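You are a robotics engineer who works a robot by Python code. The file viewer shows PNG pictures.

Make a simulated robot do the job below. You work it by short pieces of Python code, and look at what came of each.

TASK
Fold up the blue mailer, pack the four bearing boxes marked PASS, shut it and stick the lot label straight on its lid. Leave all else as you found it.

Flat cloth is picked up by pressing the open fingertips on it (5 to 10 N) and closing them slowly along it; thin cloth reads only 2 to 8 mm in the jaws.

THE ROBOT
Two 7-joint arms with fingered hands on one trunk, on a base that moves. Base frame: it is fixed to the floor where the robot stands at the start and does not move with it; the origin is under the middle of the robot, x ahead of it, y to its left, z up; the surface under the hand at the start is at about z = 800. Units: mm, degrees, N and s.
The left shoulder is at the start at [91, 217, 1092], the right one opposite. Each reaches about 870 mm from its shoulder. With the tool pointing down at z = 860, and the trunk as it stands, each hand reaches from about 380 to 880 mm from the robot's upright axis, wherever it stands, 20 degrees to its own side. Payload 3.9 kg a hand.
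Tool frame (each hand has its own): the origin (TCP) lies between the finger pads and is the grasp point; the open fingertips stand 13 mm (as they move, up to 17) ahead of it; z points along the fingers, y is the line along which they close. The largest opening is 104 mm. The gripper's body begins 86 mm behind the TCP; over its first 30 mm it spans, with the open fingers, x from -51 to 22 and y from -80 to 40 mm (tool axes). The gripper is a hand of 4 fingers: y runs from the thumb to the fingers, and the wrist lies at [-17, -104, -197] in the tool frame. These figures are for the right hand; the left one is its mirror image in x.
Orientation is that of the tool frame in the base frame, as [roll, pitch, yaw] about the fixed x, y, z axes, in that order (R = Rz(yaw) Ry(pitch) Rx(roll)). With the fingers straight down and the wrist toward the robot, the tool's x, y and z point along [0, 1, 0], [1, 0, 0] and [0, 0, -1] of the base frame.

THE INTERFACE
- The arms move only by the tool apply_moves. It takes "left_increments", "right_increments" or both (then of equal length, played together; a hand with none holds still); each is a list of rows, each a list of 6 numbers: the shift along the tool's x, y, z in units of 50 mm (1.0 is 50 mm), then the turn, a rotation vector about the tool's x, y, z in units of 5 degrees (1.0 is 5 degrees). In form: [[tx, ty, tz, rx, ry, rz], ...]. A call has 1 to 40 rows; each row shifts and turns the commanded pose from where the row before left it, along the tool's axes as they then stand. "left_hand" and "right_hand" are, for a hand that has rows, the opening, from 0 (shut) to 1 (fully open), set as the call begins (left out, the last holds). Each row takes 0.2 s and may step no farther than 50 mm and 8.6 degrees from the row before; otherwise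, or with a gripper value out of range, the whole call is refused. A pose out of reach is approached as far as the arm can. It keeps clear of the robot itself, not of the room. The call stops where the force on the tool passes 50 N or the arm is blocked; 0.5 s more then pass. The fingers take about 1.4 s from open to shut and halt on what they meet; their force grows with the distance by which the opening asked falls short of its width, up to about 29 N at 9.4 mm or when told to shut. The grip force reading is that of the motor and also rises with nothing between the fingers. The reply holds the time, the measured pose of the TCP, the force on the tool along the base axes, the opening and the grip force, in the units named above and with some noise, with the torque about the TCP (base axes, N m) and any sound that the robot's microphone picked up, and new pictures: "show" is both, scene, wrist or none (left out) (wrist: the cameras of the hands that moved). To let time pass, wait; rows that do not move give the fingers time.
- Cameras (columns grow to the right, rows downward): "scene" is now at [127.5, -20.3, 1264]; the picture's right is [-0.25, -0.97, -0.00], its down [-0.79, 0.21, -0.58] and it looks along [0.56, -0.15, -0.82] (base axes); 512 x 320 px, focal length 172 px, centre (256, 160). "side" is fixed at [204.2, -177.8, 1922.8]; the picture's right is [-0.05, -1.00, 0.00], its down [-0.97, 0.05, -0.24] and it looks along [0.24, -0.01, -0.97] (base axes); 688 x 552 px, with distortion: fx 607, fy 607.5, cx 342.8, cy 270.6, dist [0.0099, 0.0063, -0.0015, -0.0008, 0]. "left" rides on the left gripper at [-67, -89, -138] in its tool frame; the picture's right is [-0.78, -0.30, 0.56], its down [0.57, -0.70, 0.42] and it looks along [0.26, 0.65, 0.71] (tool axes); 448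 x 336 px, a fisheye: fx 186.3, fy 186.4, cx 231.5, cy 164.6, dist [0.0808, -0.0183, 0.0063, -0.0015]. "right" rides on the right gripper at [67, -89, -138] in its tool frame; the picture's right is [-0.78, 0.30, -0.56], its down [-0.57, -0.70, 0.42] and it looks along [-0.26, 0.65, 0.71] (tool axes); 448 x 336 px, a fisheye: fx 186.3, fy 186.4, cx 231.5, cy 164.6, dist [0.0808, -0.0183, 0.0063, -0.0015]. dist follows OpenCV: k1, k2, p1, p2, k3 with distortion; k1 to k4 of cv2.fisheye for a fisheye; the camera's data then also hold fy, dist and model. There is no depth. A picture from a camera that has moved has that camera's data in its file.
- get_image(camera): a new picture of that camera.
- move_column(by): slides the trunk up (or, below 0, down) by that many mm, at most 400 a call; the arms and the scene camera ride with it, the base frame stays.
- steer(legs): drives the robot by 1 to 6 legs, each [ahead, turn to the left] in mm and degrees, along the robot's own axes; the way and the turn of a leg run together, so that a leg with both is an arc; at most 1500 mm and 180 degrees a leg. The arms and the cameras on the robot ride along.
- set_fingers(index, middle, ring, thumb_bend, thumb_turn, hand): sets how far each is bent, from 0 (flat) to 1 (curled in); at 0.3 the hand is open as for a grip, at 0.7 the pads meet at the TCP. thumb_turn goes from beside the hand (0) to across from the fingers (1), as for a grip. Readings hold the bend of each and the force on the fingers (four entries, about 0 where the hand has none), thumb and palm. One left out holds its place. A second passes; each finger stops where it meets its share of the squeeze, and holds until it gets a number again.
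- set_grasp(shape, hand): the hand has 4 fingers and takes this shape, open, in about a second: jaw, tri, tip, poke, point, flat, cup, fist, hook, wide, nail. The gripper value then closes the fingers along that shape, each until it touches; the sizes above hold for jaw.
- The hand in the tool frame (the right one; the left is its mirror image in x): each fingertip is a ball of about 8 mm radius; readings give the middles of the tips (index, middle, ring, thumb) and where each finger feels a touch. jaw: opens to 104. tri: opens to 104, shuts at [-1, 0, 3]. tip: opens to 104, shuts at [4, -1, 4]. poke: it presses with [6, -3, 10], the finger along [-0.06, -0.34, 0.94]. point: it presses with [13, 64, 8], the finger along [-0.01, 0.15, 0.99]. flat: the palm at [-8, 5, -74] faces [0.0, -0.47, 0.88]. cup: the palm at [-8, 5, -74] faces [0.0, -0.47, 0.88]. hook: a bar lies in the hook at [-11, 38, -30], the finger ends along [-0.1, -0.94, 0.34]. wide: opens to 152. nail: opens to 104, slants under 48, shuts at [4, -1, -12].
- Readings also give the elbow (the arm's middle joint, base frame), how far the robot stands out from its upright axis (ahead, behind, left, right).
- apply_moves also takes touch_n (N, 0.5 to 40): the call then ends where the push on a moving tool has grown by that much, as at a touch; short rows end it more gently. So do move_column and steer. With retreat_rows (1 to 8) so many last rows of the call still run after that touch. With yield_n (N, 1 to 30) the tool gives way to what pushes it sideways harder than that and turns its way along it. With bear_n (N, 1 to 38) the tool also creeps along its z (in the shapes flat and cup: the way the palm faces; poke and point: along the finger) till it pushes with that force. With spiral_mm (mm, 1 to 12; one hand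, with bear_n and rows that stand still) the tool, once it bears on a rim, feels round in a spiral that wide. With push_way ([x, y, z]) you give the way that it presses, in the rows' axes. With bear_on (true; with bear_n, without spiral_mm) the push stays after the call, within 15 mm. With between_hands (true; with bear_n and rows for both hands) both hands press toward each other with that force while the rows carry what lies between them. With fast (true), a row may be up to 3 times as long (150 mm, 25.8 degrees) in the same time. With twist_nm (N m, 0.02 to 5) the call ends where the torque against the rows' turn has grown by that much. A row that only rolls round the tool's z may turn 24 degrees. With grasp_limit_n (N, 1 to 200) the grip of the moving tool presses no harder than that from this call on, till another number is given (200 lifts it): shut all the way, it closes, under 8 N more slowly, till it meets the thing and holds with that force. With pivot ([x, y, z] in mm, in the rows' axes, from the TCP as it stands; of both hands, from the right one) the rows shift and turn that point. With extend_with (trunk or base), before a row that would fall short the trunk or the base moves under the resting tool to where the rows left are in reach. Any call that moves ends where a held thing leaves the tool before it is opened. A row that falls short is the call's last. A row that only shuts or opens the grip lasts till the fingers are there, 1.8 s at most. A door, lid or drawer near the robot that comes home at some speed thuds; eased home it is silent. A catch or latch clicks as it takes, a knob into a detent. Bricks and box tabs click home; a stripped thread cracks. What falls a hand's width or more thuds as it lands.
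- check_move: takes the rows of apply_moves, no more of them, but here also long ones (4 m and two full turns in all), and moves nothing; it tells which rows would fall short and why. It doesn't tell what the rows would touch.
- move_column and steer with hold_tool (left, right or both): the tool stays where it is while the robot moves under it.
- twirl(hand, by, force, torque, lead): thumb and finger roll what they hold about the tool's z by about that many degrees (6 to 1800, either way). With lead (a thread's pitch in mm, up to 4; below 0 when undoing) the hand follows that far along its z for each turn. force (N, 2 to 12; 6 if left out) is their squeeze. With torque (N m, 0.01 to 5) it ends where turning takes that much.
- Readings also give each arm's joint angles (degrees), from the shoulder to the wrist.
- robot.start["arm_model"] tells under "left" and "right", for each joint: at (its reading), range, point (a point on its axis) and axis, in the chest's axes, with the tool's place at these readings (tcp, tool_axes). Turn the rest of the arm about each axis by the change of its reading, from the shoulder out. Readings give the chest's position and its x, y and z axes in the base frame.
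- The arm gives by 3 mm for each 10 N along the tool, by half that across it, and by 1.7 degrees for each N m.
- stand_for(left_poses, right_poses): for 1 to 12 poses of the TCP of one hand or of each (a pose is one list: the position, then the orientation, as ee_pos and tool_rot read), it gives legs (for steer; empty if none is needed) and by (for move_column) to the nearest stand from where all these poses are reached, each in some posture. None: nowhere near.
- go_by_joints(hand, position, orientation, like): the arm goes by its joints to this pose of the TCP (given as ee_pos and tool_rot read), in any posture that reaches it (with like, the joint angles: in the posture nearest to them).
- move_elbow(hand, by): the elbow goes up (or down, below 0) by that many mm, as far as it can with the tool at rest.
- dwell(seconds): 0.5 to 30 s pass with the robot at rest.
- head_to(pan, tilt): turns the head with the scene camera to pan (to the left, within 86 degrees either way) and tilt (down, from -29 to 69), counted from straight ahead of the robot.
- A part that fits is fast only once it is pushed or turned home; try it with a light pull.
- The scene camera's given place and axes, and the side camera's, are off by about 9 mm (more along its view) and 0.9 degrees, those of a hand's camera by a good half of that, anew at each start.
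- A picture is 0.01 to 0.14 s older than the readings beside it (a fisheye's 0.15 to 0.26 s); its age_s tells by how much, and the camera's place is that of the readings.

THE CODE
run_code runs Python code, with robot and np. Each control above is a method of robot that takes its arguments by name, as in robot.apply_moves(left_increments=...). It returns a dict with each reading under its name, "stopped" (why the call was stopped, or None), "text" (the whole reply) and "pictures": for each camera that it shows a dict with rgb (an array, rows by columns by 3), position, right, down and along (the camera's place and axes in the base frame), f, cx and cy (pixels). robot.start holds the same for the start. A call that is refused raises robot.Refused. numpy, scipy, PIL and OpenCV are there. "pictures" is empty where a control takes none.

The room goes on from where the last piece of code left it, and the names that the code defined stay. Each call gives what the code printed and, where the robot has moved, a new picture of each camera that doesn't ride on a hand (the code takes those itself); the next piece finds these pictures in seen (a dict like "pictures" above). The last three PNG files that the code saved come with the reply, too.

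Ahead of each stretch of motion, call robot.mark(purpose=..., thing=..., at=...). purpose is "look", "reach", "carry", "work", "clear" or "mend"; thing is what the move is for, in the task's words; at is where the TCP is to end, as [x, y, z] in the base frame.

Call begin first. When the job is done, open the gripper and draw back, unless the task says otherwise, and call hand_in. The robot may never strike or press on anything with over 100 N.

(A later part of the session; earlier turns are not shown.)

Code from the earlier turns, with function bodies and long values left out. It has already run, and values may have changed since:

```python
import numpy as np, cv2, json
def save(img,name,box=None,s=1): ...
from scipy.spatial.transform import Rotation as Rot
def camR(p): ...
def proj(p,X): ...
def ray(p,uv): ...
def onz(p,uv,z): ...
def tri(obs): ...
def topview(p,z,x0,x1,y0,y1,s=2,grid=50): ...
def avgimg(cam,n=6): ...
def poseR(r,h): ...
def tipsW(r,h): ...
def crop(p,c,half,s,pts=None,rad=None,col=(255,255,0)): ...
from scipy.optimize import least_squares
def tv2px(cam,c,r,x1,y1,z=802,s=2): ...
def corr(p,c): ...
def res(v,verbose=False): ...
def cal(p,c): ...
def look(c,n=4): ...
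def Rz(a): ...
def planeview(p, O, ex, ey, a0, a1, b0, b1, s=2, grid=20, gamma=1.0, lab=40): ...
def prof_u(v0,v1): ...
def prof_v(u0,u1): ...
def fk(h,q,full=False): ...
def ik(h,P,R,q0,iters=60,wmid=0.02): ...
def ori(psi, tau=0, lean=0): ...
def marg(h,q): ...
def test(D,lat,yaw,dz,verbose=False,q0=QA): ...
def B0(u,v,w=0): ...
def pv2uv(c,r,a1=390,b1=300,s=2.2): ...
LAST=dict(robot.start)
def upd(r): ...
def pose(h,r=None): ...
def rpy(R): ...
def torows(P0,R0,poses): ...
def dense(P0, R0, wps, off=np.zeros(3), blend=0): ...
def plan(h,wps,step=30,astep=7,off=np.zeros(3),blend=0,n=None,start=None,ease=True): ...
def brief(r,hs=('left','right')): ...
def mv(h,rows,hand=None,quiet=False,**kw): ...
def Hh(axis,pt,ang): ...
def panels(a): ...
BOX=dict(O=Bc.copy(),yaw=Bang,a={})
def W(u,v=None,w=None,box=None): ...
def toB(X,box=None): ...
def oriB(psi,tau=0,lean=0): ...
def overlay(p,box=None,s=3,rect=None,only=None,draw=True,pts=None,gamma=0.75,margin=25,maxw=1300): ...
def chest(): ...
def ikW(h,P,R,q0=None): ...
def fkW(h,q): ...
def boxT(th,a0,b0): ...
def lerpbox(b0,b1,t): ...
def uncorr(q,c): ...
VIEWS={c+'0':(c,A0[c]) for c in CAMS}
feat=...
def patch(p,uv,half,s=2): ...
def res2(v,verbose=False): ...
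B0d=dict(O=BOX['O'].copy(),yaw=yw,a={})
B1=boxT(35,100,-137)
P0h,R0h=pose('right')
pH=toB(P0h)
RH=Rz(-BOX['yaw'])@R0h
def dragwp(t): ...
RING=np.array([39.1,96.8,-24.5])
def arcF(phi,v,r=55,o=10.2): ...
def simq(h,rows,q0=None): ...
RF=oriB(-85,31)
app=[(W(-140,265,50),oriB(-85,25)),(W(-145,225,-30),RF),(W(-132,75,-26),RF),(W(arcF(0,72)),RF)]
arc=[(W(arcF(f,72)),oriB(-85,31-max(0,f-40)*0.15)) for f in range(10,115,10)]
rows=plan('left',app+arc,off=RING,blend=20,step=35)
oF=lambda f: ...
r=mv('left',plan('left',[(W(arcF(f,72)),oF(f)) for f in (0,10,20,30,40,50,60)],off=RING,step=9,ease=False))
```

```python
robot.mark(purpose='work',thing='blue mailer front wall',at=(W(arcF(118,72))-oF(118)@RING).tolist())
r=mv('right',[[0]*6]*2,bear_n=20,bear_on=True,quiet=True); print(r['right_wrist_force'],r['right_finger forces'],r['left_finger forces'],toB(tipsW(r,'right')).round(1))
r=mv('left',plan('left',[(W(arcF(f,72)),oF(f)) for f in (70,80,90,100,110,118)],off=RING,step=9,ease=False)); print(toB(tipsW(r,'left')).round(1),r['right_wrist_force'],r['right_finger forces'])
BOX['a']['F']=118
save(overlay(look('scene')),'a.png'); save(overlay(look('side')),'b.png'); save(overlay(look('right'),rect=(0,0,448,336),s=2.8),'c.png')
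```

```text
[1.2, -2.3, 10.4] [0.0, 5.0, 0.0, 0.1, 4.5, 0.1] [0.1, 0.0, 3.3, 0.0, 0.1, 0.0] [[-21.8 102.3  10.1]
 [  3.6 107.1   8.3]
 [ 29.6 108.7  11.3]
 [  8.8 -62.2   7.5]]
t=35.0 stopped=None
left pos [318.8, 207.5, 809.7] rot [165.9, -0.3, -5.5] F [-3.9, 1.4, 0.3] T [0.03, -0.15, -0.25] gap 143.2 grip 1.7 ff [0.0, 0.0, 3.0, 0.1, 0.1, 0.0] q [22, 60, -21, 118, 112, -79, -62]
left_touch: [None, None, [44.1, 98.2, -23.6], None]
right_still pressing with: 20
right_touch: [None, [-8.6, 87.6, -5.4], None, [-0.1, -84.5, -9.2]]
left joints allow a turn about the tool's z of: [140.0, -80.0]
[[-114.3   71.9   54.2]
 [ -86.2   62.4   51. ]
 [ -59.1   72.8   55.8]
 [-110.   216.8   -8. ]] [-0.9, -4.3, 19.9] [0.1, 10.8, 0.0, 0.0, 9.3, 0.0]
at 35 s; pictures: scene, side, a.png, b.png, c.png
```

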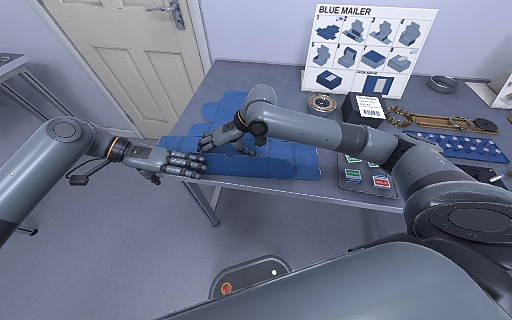

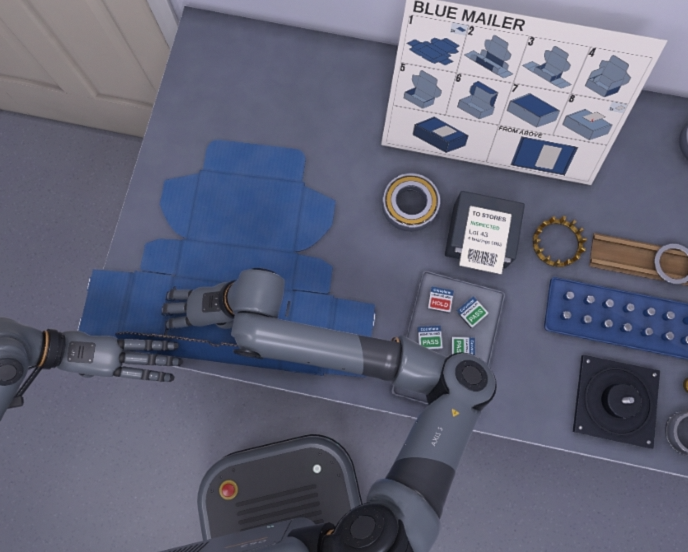

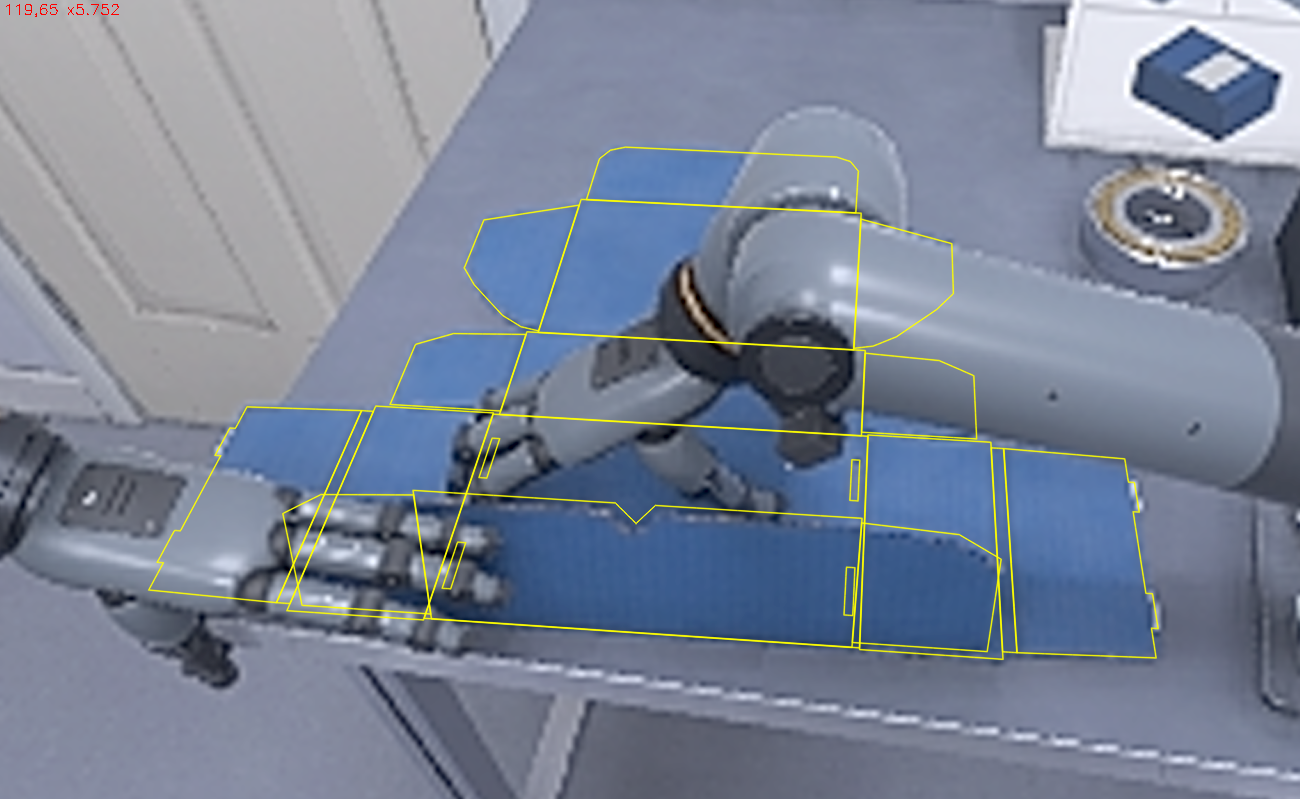

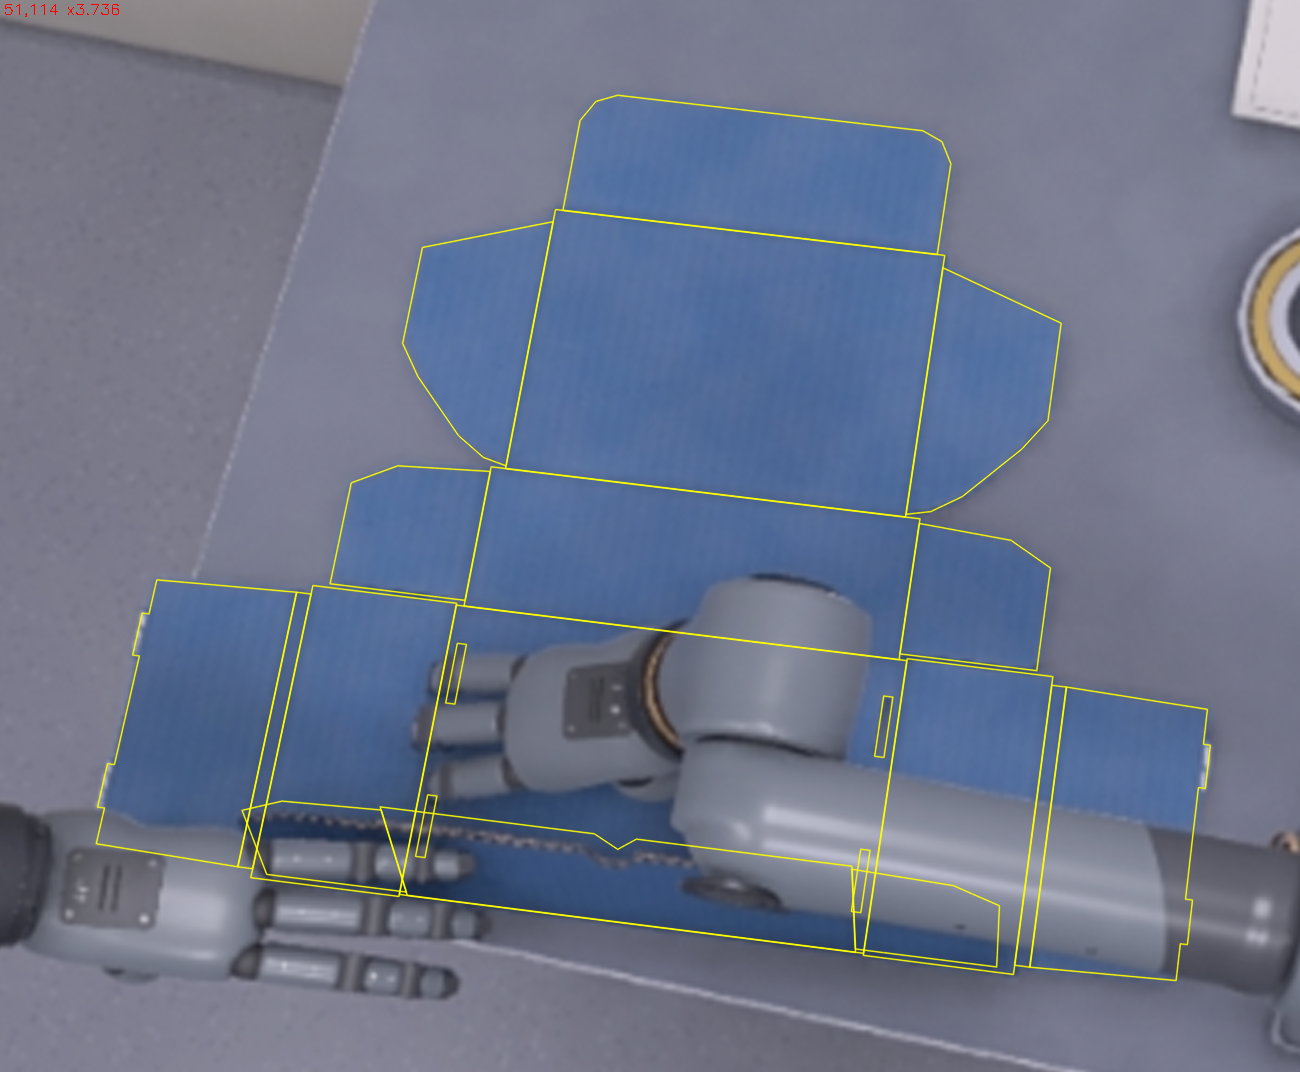

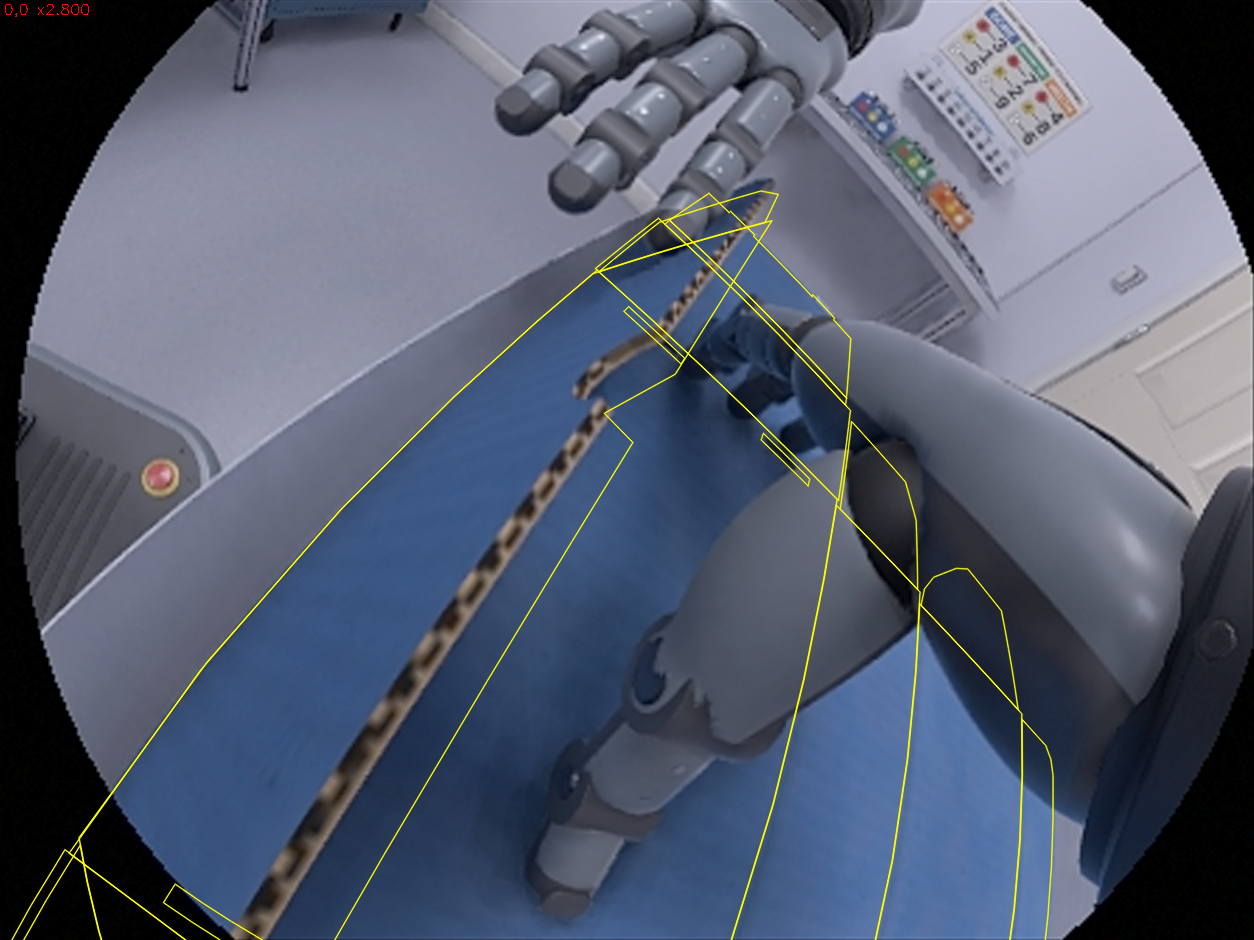

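```python
robot.mark(purpose='clear',thing='blue mailer front wall',at=(W(arcF(92,72))-oF(118)@RING).tolist())
r=mv('left',plan('left',[(W(arcF(f,72)),oF(118)) for f in (105,92)],off=RING,step=9,ease=False)); print(toB(tipsW(r,'left')).round(1),r['right_wrist_force'],r['right_finger forces'])
BOX['a']['F']=90
save(overlay(look('side')),'b.png'); save(overlay(look('right'),rect=(0,0,448,336),s=2.8),'c.png')
```

```text
t=36.1 stopped=None
left pos [294.7, 208.4, 809.2] rot [166.0, 0.1, -4.9] F [-1.2, 0.2, 0.9] T [-0.07, -0.12, -0.15] gap 143.2 grip 1.6 ff [0.0, 0.1, 1.9, 0.1, 0.1, 0.1] q [17, 63, -18, 122, 113, -78, -62]
left_touch: [None, None, [45.4, 101.9, -30.0], None]
right_still pressing with: 20
right_touch: [None, [-7.6, 89.2, -5.9], None, [-0.3, -84.9, -9.6]]
left joints allow a turn about the tool's z of: [150.0, -60.0]
[[-136.9   68.4   53.7]
 [-108.8   59.2   50.2]
 [ -81.3   67.9   60.8]
 [-134.6  213.5   -8.4]] [-0.1, -3.4, 19.7] [0.0, 10.0, 0.1, 0.0, 9.9, 0.1]
at 36 s; pictures: scene, side, b.png, c.png
```

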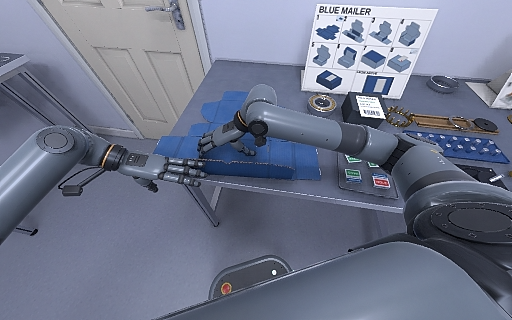

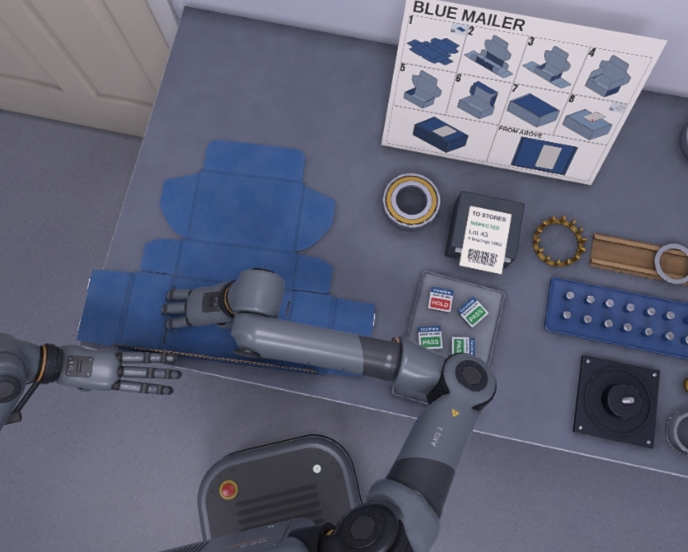

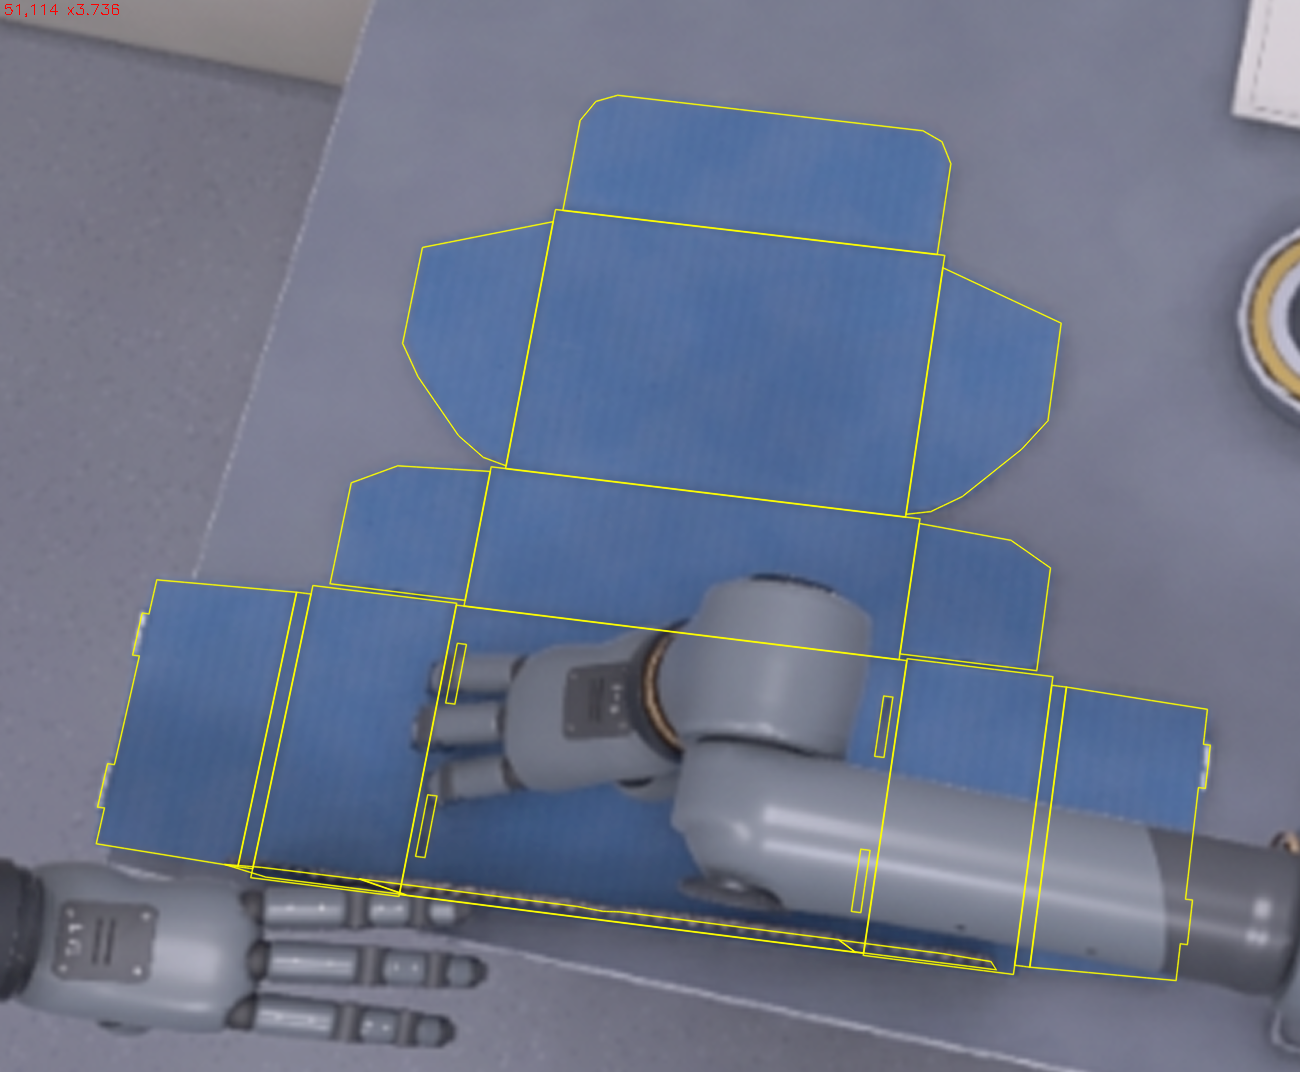

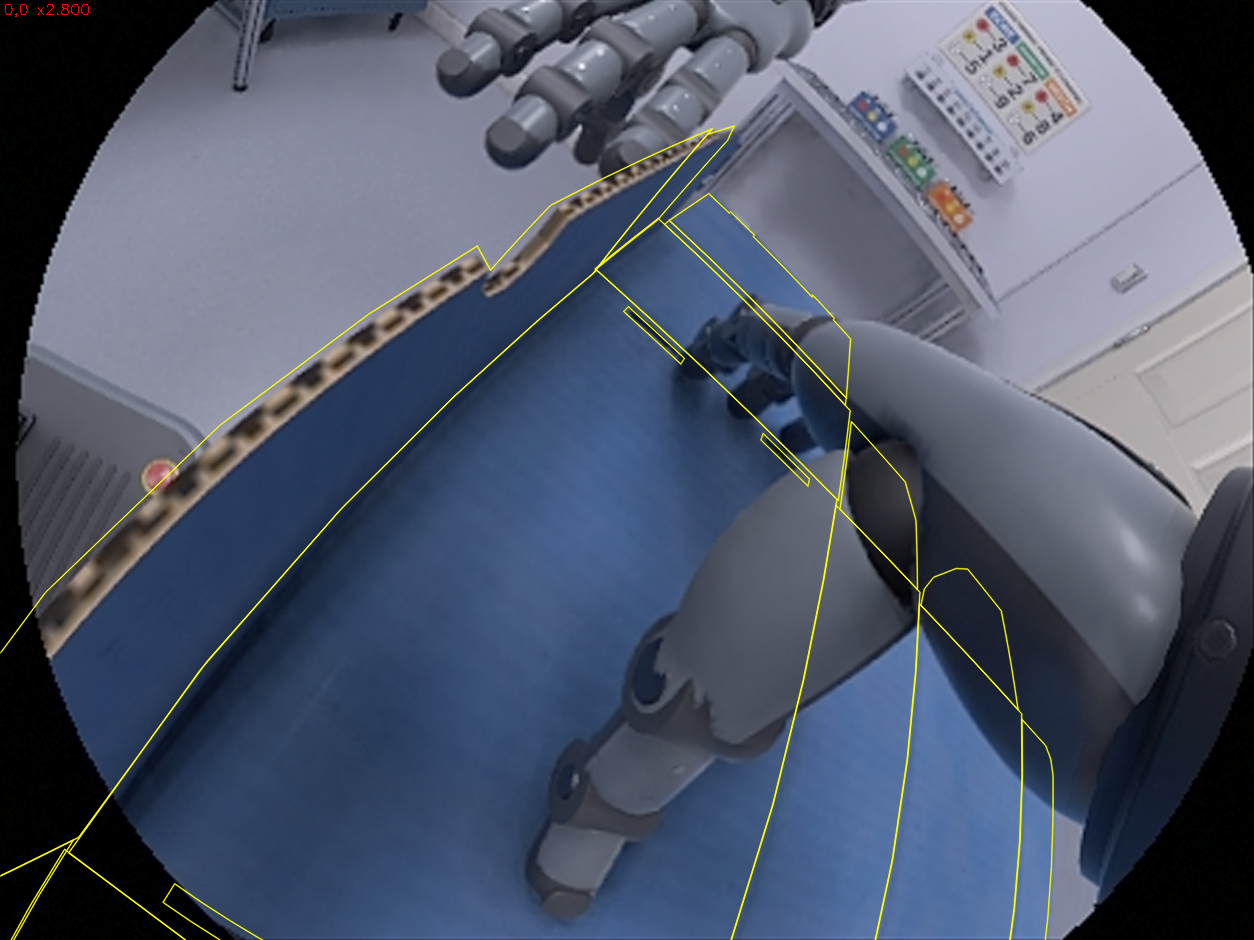

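```python
robot.mark(purpose='clear',thing='blue mailer front wall',at=(W(arcF(55,72))-oF(100)@RING).tolist())
r=mv('left',plan('left',[(W(arcF(f,72)),oF(110)) for f in (82,72)],off=RING,step=9,ease=False)); print(toB(tipsW(r,'left')).round(1))
if r['left_finger forces'][2]>0.3:
    r=mv('left',plan('left',[(W(arcF(f,72)),oF(100)) for f in (62,52)],off=RING,step=9,ease=False)); print(toB(tipsW(r,'left')).round(1))
BOX['a']['F']=65
save(overlay(look('side')),'b.png'); save(overlay(look('right'),rect=(0,0,448,336),s=2.8),'c.png')
```

```text
t=37.3 stopped=None
left pos [277.1, 214.1, 798.3] rot [164.7, -0.1, -4.8] F [-0.3, 0.4, 0.0] T [-0.03, -0.04, -0.06] gap 143.2 grip 0.7 ff [0.1, 0.0, 0.7, 0.1, 0.1, 0.0] q [12, 64, -16, 125, 114, -76, -64]
left_touch: [None, None, [45.1, 66.4, -57.0], None]
right_still pressing with: 20
right_touch: [None, [-8.2, 88.8, -5.7], None, [-0.4, -85.4, -9.2]]
left joints allow a turn about the tool's z of: [150.0, -50.0]
[[-155.4   71.9   44.6]
 [-127.2   62.8   41.6]
 [-101.7   75.5   42.6]
 [-153.   215.6  -20.6]]
t=39.3 stopped=None
left pos [262.3, 210.4, 784.5] rot [162.2, 0.5, -4.8] F [-0.6, -1.0, -0.3] T [0.05, 0.02, -0.02] gap 143.2 grip 0.2 ff [0.0, 0.0, 0.7, 0.0, 0.0, 0.1] q [8, 64, -15, 125, 115, -76, -67]
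left_touch: [None, None, [43.3, 64.5, -61.1], None]
right_still pressing with: 20
right_touch: [None, [-9.0, 89.6, -5.8], None, [-0.4, -85.7, -9.2]]
left joints allow a turn about the tool's z of: [140.0, -50.0]
[[-169.    67.9   34.6]
 [-140.8   58.6   31.8]
 [-113.2   69.8   35.7]
 [-167.   208.6  -37. ]]
at 39 s; pictures: scene, side, b.png, c.png
```

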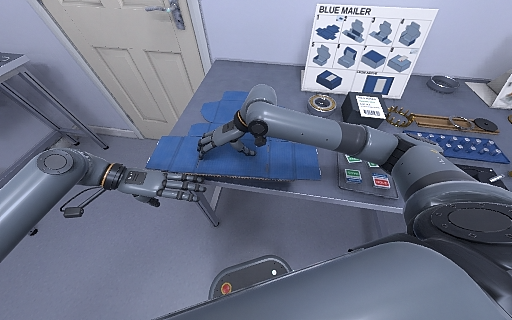

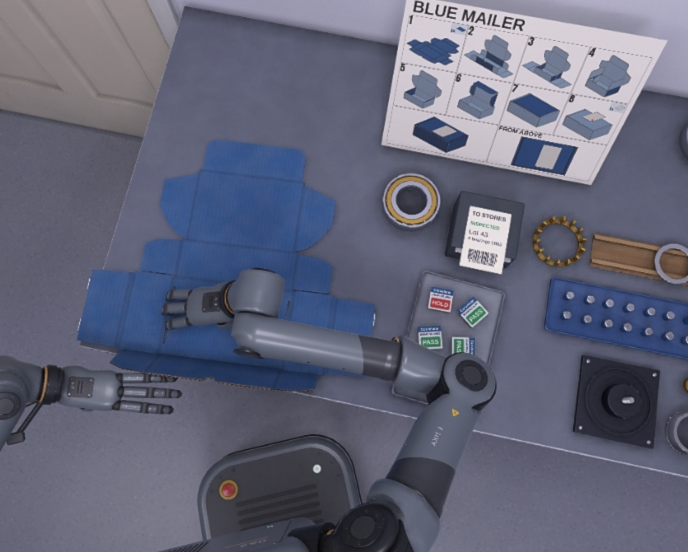

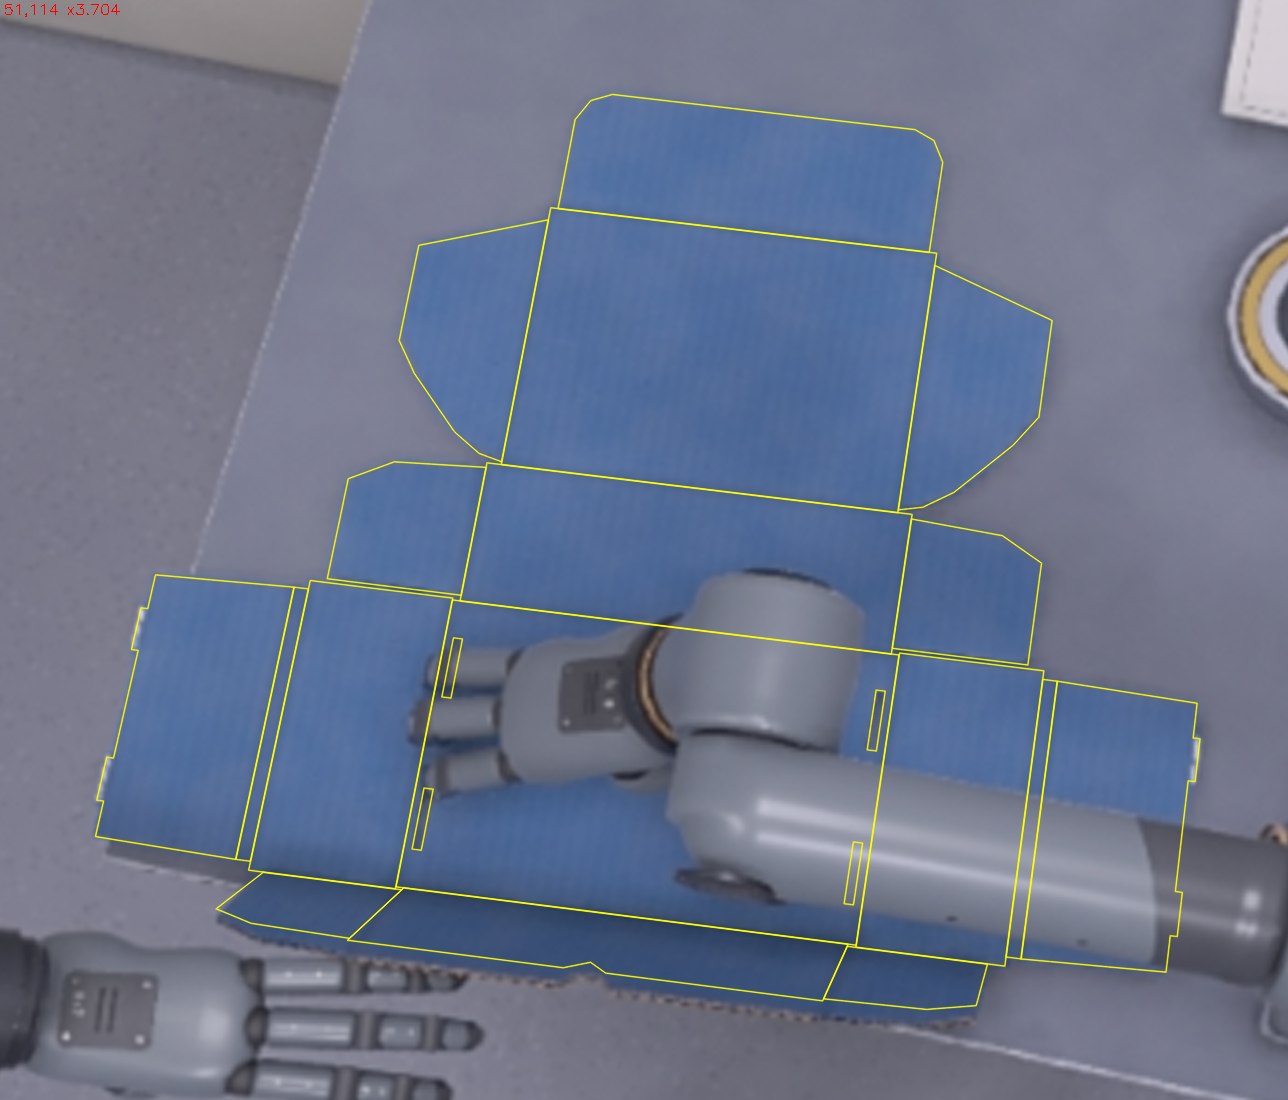

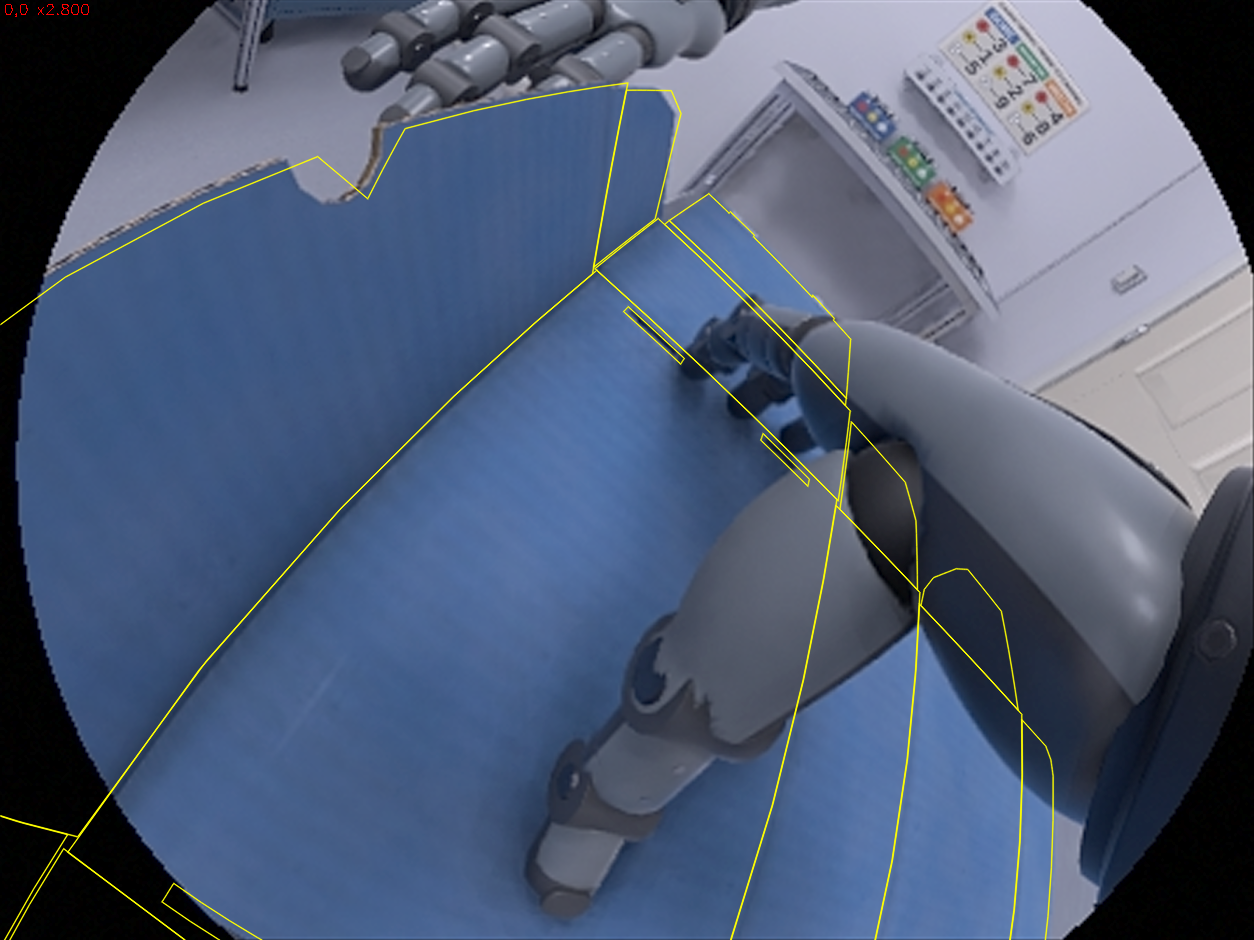

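```python
robot.mark(purpose='work',thing='blue mailer front wall',at=(W(arcF(165,72))-oriB(-85,-10)@RING).tolist())
P,R=pose('right'); print(toB(P))
rows=plan('right',[(W(42,8,toB(P)[2]),oriB(90,0,0))],step=12,ease=False)
r=mv('right',rows,bear_n=6,quiet=True)
r=mv('right',[[0]*6]*4,bear_n=20,bear_on=True); print(toB(tipsW(r,'right')).round(1))
oF2=lambda f: oriB(-85,np.interp(f,[55,100,145],[18,12,-10]))
rows=plan('left',[(W(arcF(f,72,o=11.5)),oF2(f)) for f in list(range(60,161,10))+[166]],off=RING,step=9,astep=4,ease=False)
print(len(rows),robot.check_move(left_increments=rows)['text'][:300])
r=mv('left',rows,touch_n=12); print(toB(tipsW(r,'left')).round(1),r['right_wrist_force'],r['right_finger forces'])
BOX['a']['F']=162
save(overlay(look('side')),'b.png'); save(overlay(look('right'),rect=(0,0,448,336),s=2.8),'c.png')
r=upd(robot.dwell(seconds=3)); brief(r,('left',))
```

```text
[ 1.43223459 22.11719781 -6.9       ]
t=41.8 stopped=None
right pos [436.5, 35.8, 794.1] rot [180.0, 0.0, 170.3] F [1.0, 2.9, 20.9] T [0.01, -0.04, 0.15] gap 151.6 grip 0.1 ff [2.0, 10.1, 0.1, 0.0, 10.3, 0.0] q [41, 51, -46, 117, 71, -63, -9]
left_mean force: [-0.12, 0.1, -0.29]
right_mean force: [0.24, 2.82, 15.48]
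right_still pressing with: 20
right_touch: [[14.4, 84.3, -9.3], [-11.3, 85.0, -8.2], None, [0.1, -84.2, -9.7]]
right joints allow a turn about the tool's z of: [100.0, -180.0]
[[ 25.5  94.5   6.9]
 [ 51.2  95.    6.1]
 [ 77.3  94.3   8.6]
 [ 41.5 -73.3   7.2]]
14 every row is in reach
left fingertips at the last pose, as now bent (base frame): [[328.0, 115.0, 826.0], [355.0, 103.0, 819.0], [384.0, 107.0, 825.0], [359.0, 269.0, 828.0]]
t=46.8 stopped=stopped in row 14 (left hand): the force on the tool changed by as much as was asked; the commanded pose now lies on the row's line, as far along as the tool got
left pos [345.3, 209.8, 833.2] rot [-172.1, -1.3, -6.8] F [-3.3, 2.3, 1.4] T [-0.16, -0.05, -0.21] gap 143.2 grip 1.2 ff [0.1, 0.1, 2.8, 0.0, 0.1, 0.0] q [38, 60, -33, 122, 96, -85, -47]
left_touch: [None, None, [43.4, 101.0, -23.1], None]
right_still pressing with: 20
right_touch: [[15.0, 83.6, -7.8], [-9.7, 84.9, -7.8], None, [0.6, -84.1, -9.4]]
left joints allow a turn about the tool's z of: [150.0, -130.0]
stopped in row 14 (left hand): the force on the tool changed by as much as was asked; the commanded pose now lies on the row's line, as far along as the tool got
[[-89.9  67.7  41.9]
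 [-62.   59.7  35. ]
 [-34.9  65.5  45.3]
 [-83.3 225.4  38.5]] [1.1, 1.9, 19.5] [2.8, 11.7, 0.0, 0.0, 8.4, 0.1]
t=49.8 stopped=None
left pos [346.5, 209.2, 834.0] rot [-172.1, -1.2, -6.7] F [-1.2, -0.9, 3.1] T [-0.3, -0.09, -0.25] gap 143.2 grip 1.5 ff [0.1, 0.0, 3.0, 0.0, 0.0, 0.1] q [38, 60, -33, 122, 96, -85, -47]
left_mean force: [-2.06, 0.53, 1.77]
left_touch: [None, None, [43.0, 98.6, -22.0], None]
right_mean force: [1.15, 2.71, 19.68]
right_still pressing with: 20
right_touch: [[14.8, 82.6, -8.1], [-9.8, 85.2, -7.5], None, [0.4, -84.4, -8.7]]
at 50 s; pictures: scene, side, b.png, c.png
```

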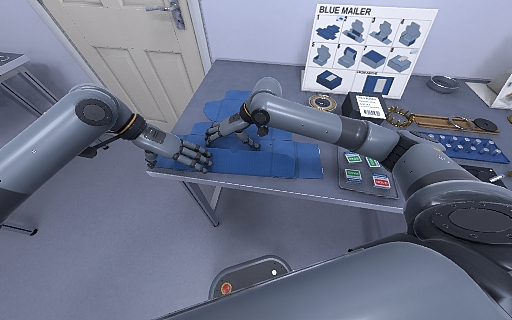

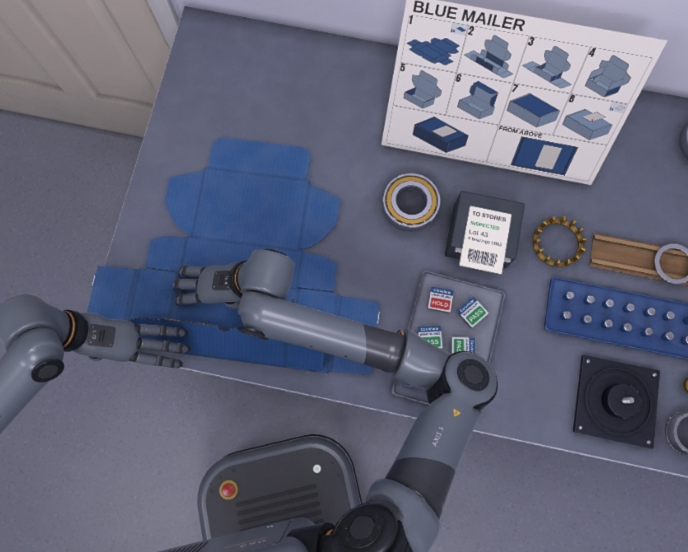

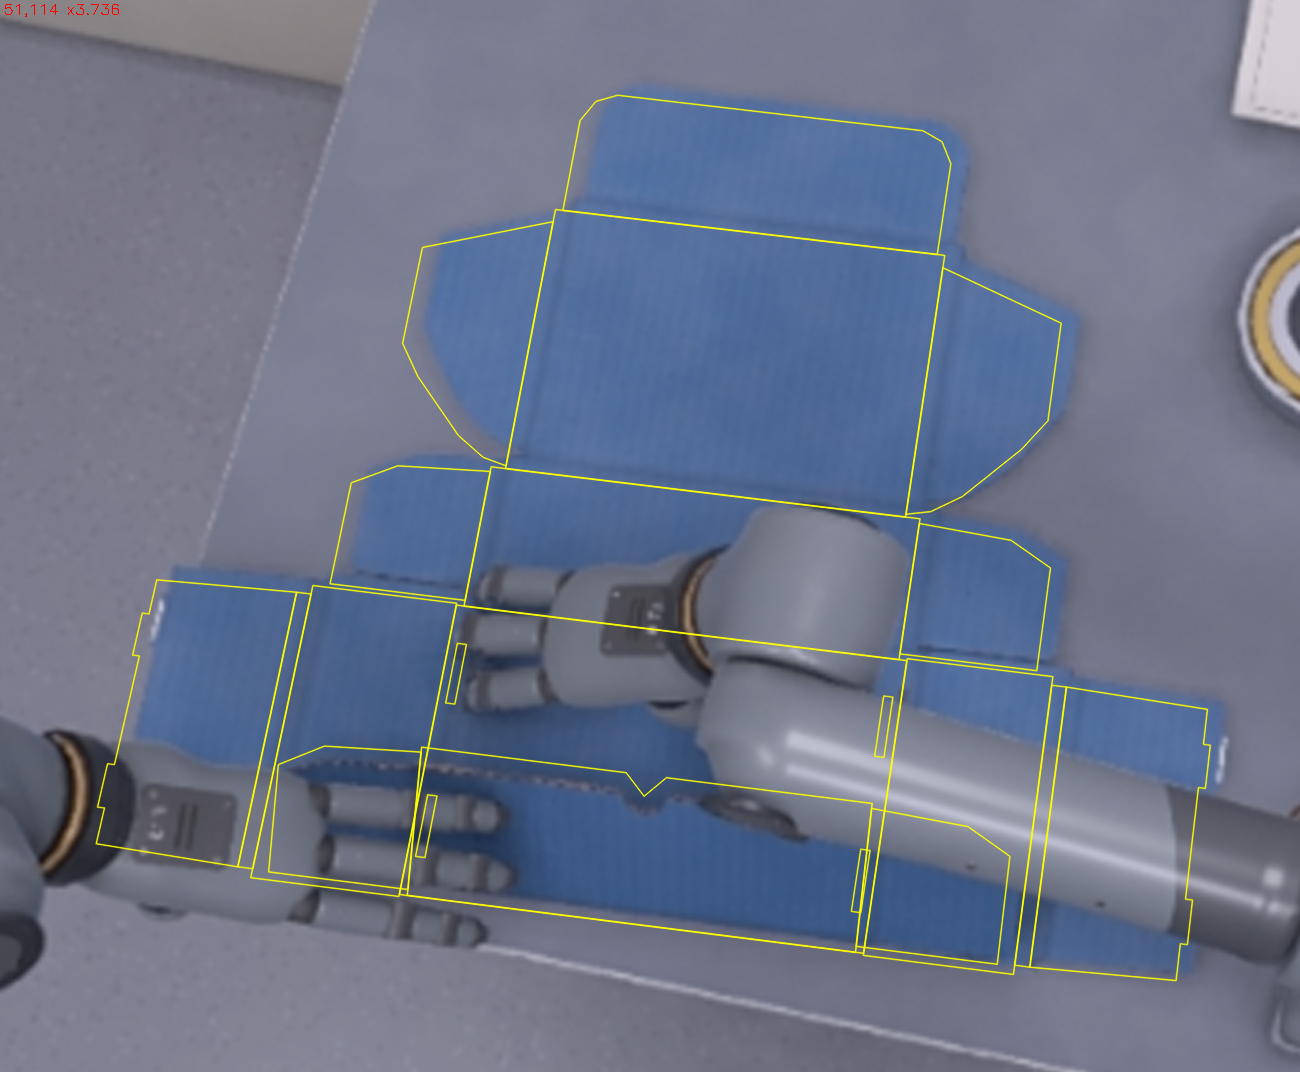

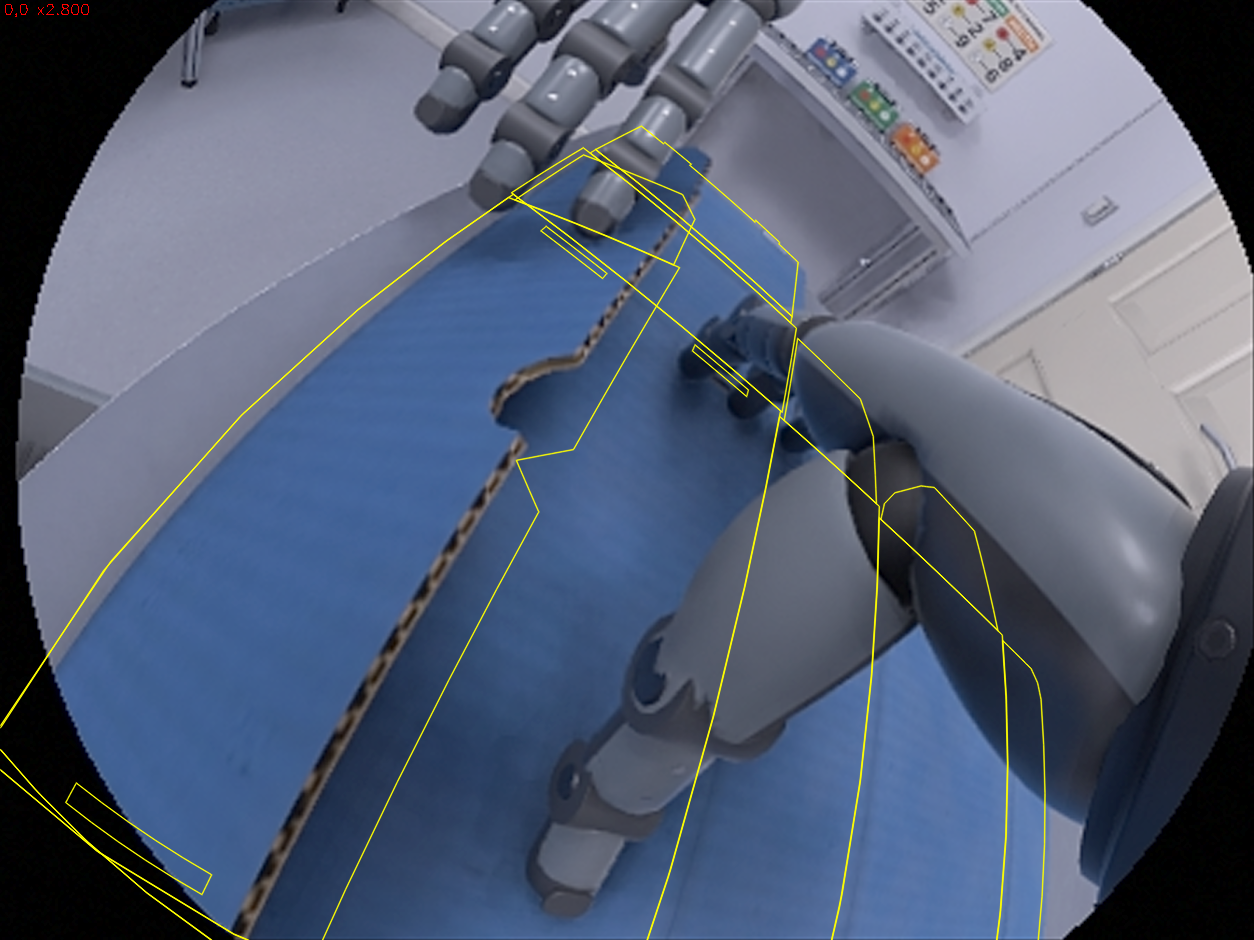

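```python
def fitflat(box,feats,cam=None):
    # planar pose of the blank from the side camera, by template matching against the start pictures
    p=cam or look('side'); src=[];dst=[]
    for n in feats:
        uv=feat[n]; rf=cal(VIEWS['side0' if uv[1]>100 and uv[0]<160 else 'side1'][1],'side')
        def pt(q,b,half):
            Rb=Rz(b['yaw']); im=planeview(q,W(uv[0],uv[1],0,box=b),Rb[:,0],Rb[:,1],-half,half,-half,half,2,grid=0).astype(np.float32)
            return cv2.GaussianBlur((im[...,2]-im[...,0])/(im.sum(2)/3+20),(0,0),2)
        m=cv2.matchTemplate(pt(p,box,36),pt(rf,B0d,18),cv2.TM_CCOEFF_NORMED); _,mx,_,(j,i)=cv2.minMaxLoc(m)
        if mx>0.93: src.append(uv); dst.append(W(uv[0]-(i-36)/2,uv[1]-(j-36)/2,0,box=box)[:2])
    src=np.array(src,float);dst=np.array(dst)
    f=lambda x:(src@Rz(x[2])[:2,:2].T+x[:2]-dst).ravel()
    s=least_squares(f,[*box['O'][:2],box['yaw']],loss='soft_l1'); print('fit n',len(src),'rms',np.sqrt(np.mean(f(s.x)**2)).round(2),s.x.round(2))
    box['O']=np.array([s.x[0],s.x[1],802.3]); box['yaw']=s.x[2]
fitflat(BOX,['tR','tL','Rd','Ld','RiB','LiB','RbE','LbE','tuckR','tuckL'])
Rw=ori(-90+B1['yaw'],15); Pw=W((130,235,110),box=B1)
robot.mark(purpose='clear',thing='blue mailer front wall',at=(Pw-Rw@RING).tolist())
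wps=[(W(arcF(f,72,o=11.5)),oriB(-85,np.interp(f,[60,135],[8,-8]))) for f in range(125,54,-10)]
r=mv('left',plan('left',wps,off=RING,step=12,ease=False)); print(toB(tipsW(r,'left')).round(1))
wps=[(W(-135,120,75),oriB(-85,8)),(W(-80,270,130),oriB(-75,12)),(Pw,Rw)]
r=mv('left',plan('left',wps,off=RING,step=38,blend=50))
BOX['a']['F']=70
save(overlay(look('side')),'b.png'); save(overlay(look('right'),rect=(0,0,448,336),s=2.8),'c.png')
```

```text
fit n 10 rms 0.19 [399.08  24.74 -10.46]
t=52.2 stopped=None
left pos [268.2, 212.6, 801.4] rot [172.7, 0.2, -4.9] F [0.1, 0.6, -0.2] T [0.02, 0.01, -0.01] gap 143.2 grip 0.0 ff [0.0, 0.0, 0.1, 0.0, 0.1, 0.1] q [15, 68, -19, 130, 108, -75, -57]
right_still pressing with: 20
right_touch: [[14.9, 83.1, -7.8], [-10.3, 85.3, -7.1], None, [0.0, -84.2, -8.8]]
left joints allow a turn about the tool's z of: [160.0, -40.0]
[[-169.8   69.3   35.6]
 [-141.7   60.8   30.8]
 [-114.7   73.    33.9]
 [-169.   220.6   -9.3]]
t=54.9 stopped=None
left pos [402.4, 481.0, 862.5] rot [165.0, 0.4, 20.2] F [-0.1, 0.8, 0.0] T [0.0, -0.02, -0.01] gap 143.2 grip 0.0 ff [0.1, 0.0, 0.0, 0.0, 0.1, 0.0] q [32, 66, -10, 73, 116, -93, -73]
right_still pressing with: 20
right_touch: [[14.4, 81.4, -8.2], [-10.6, 84.9, -8.0], None, [-0.9, -84.0, -8.6]]
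left joints allow a turn about the tool's z of: [100.0, -230.0]
at 55 s; pictures: scene, side, b.png, c.png
```

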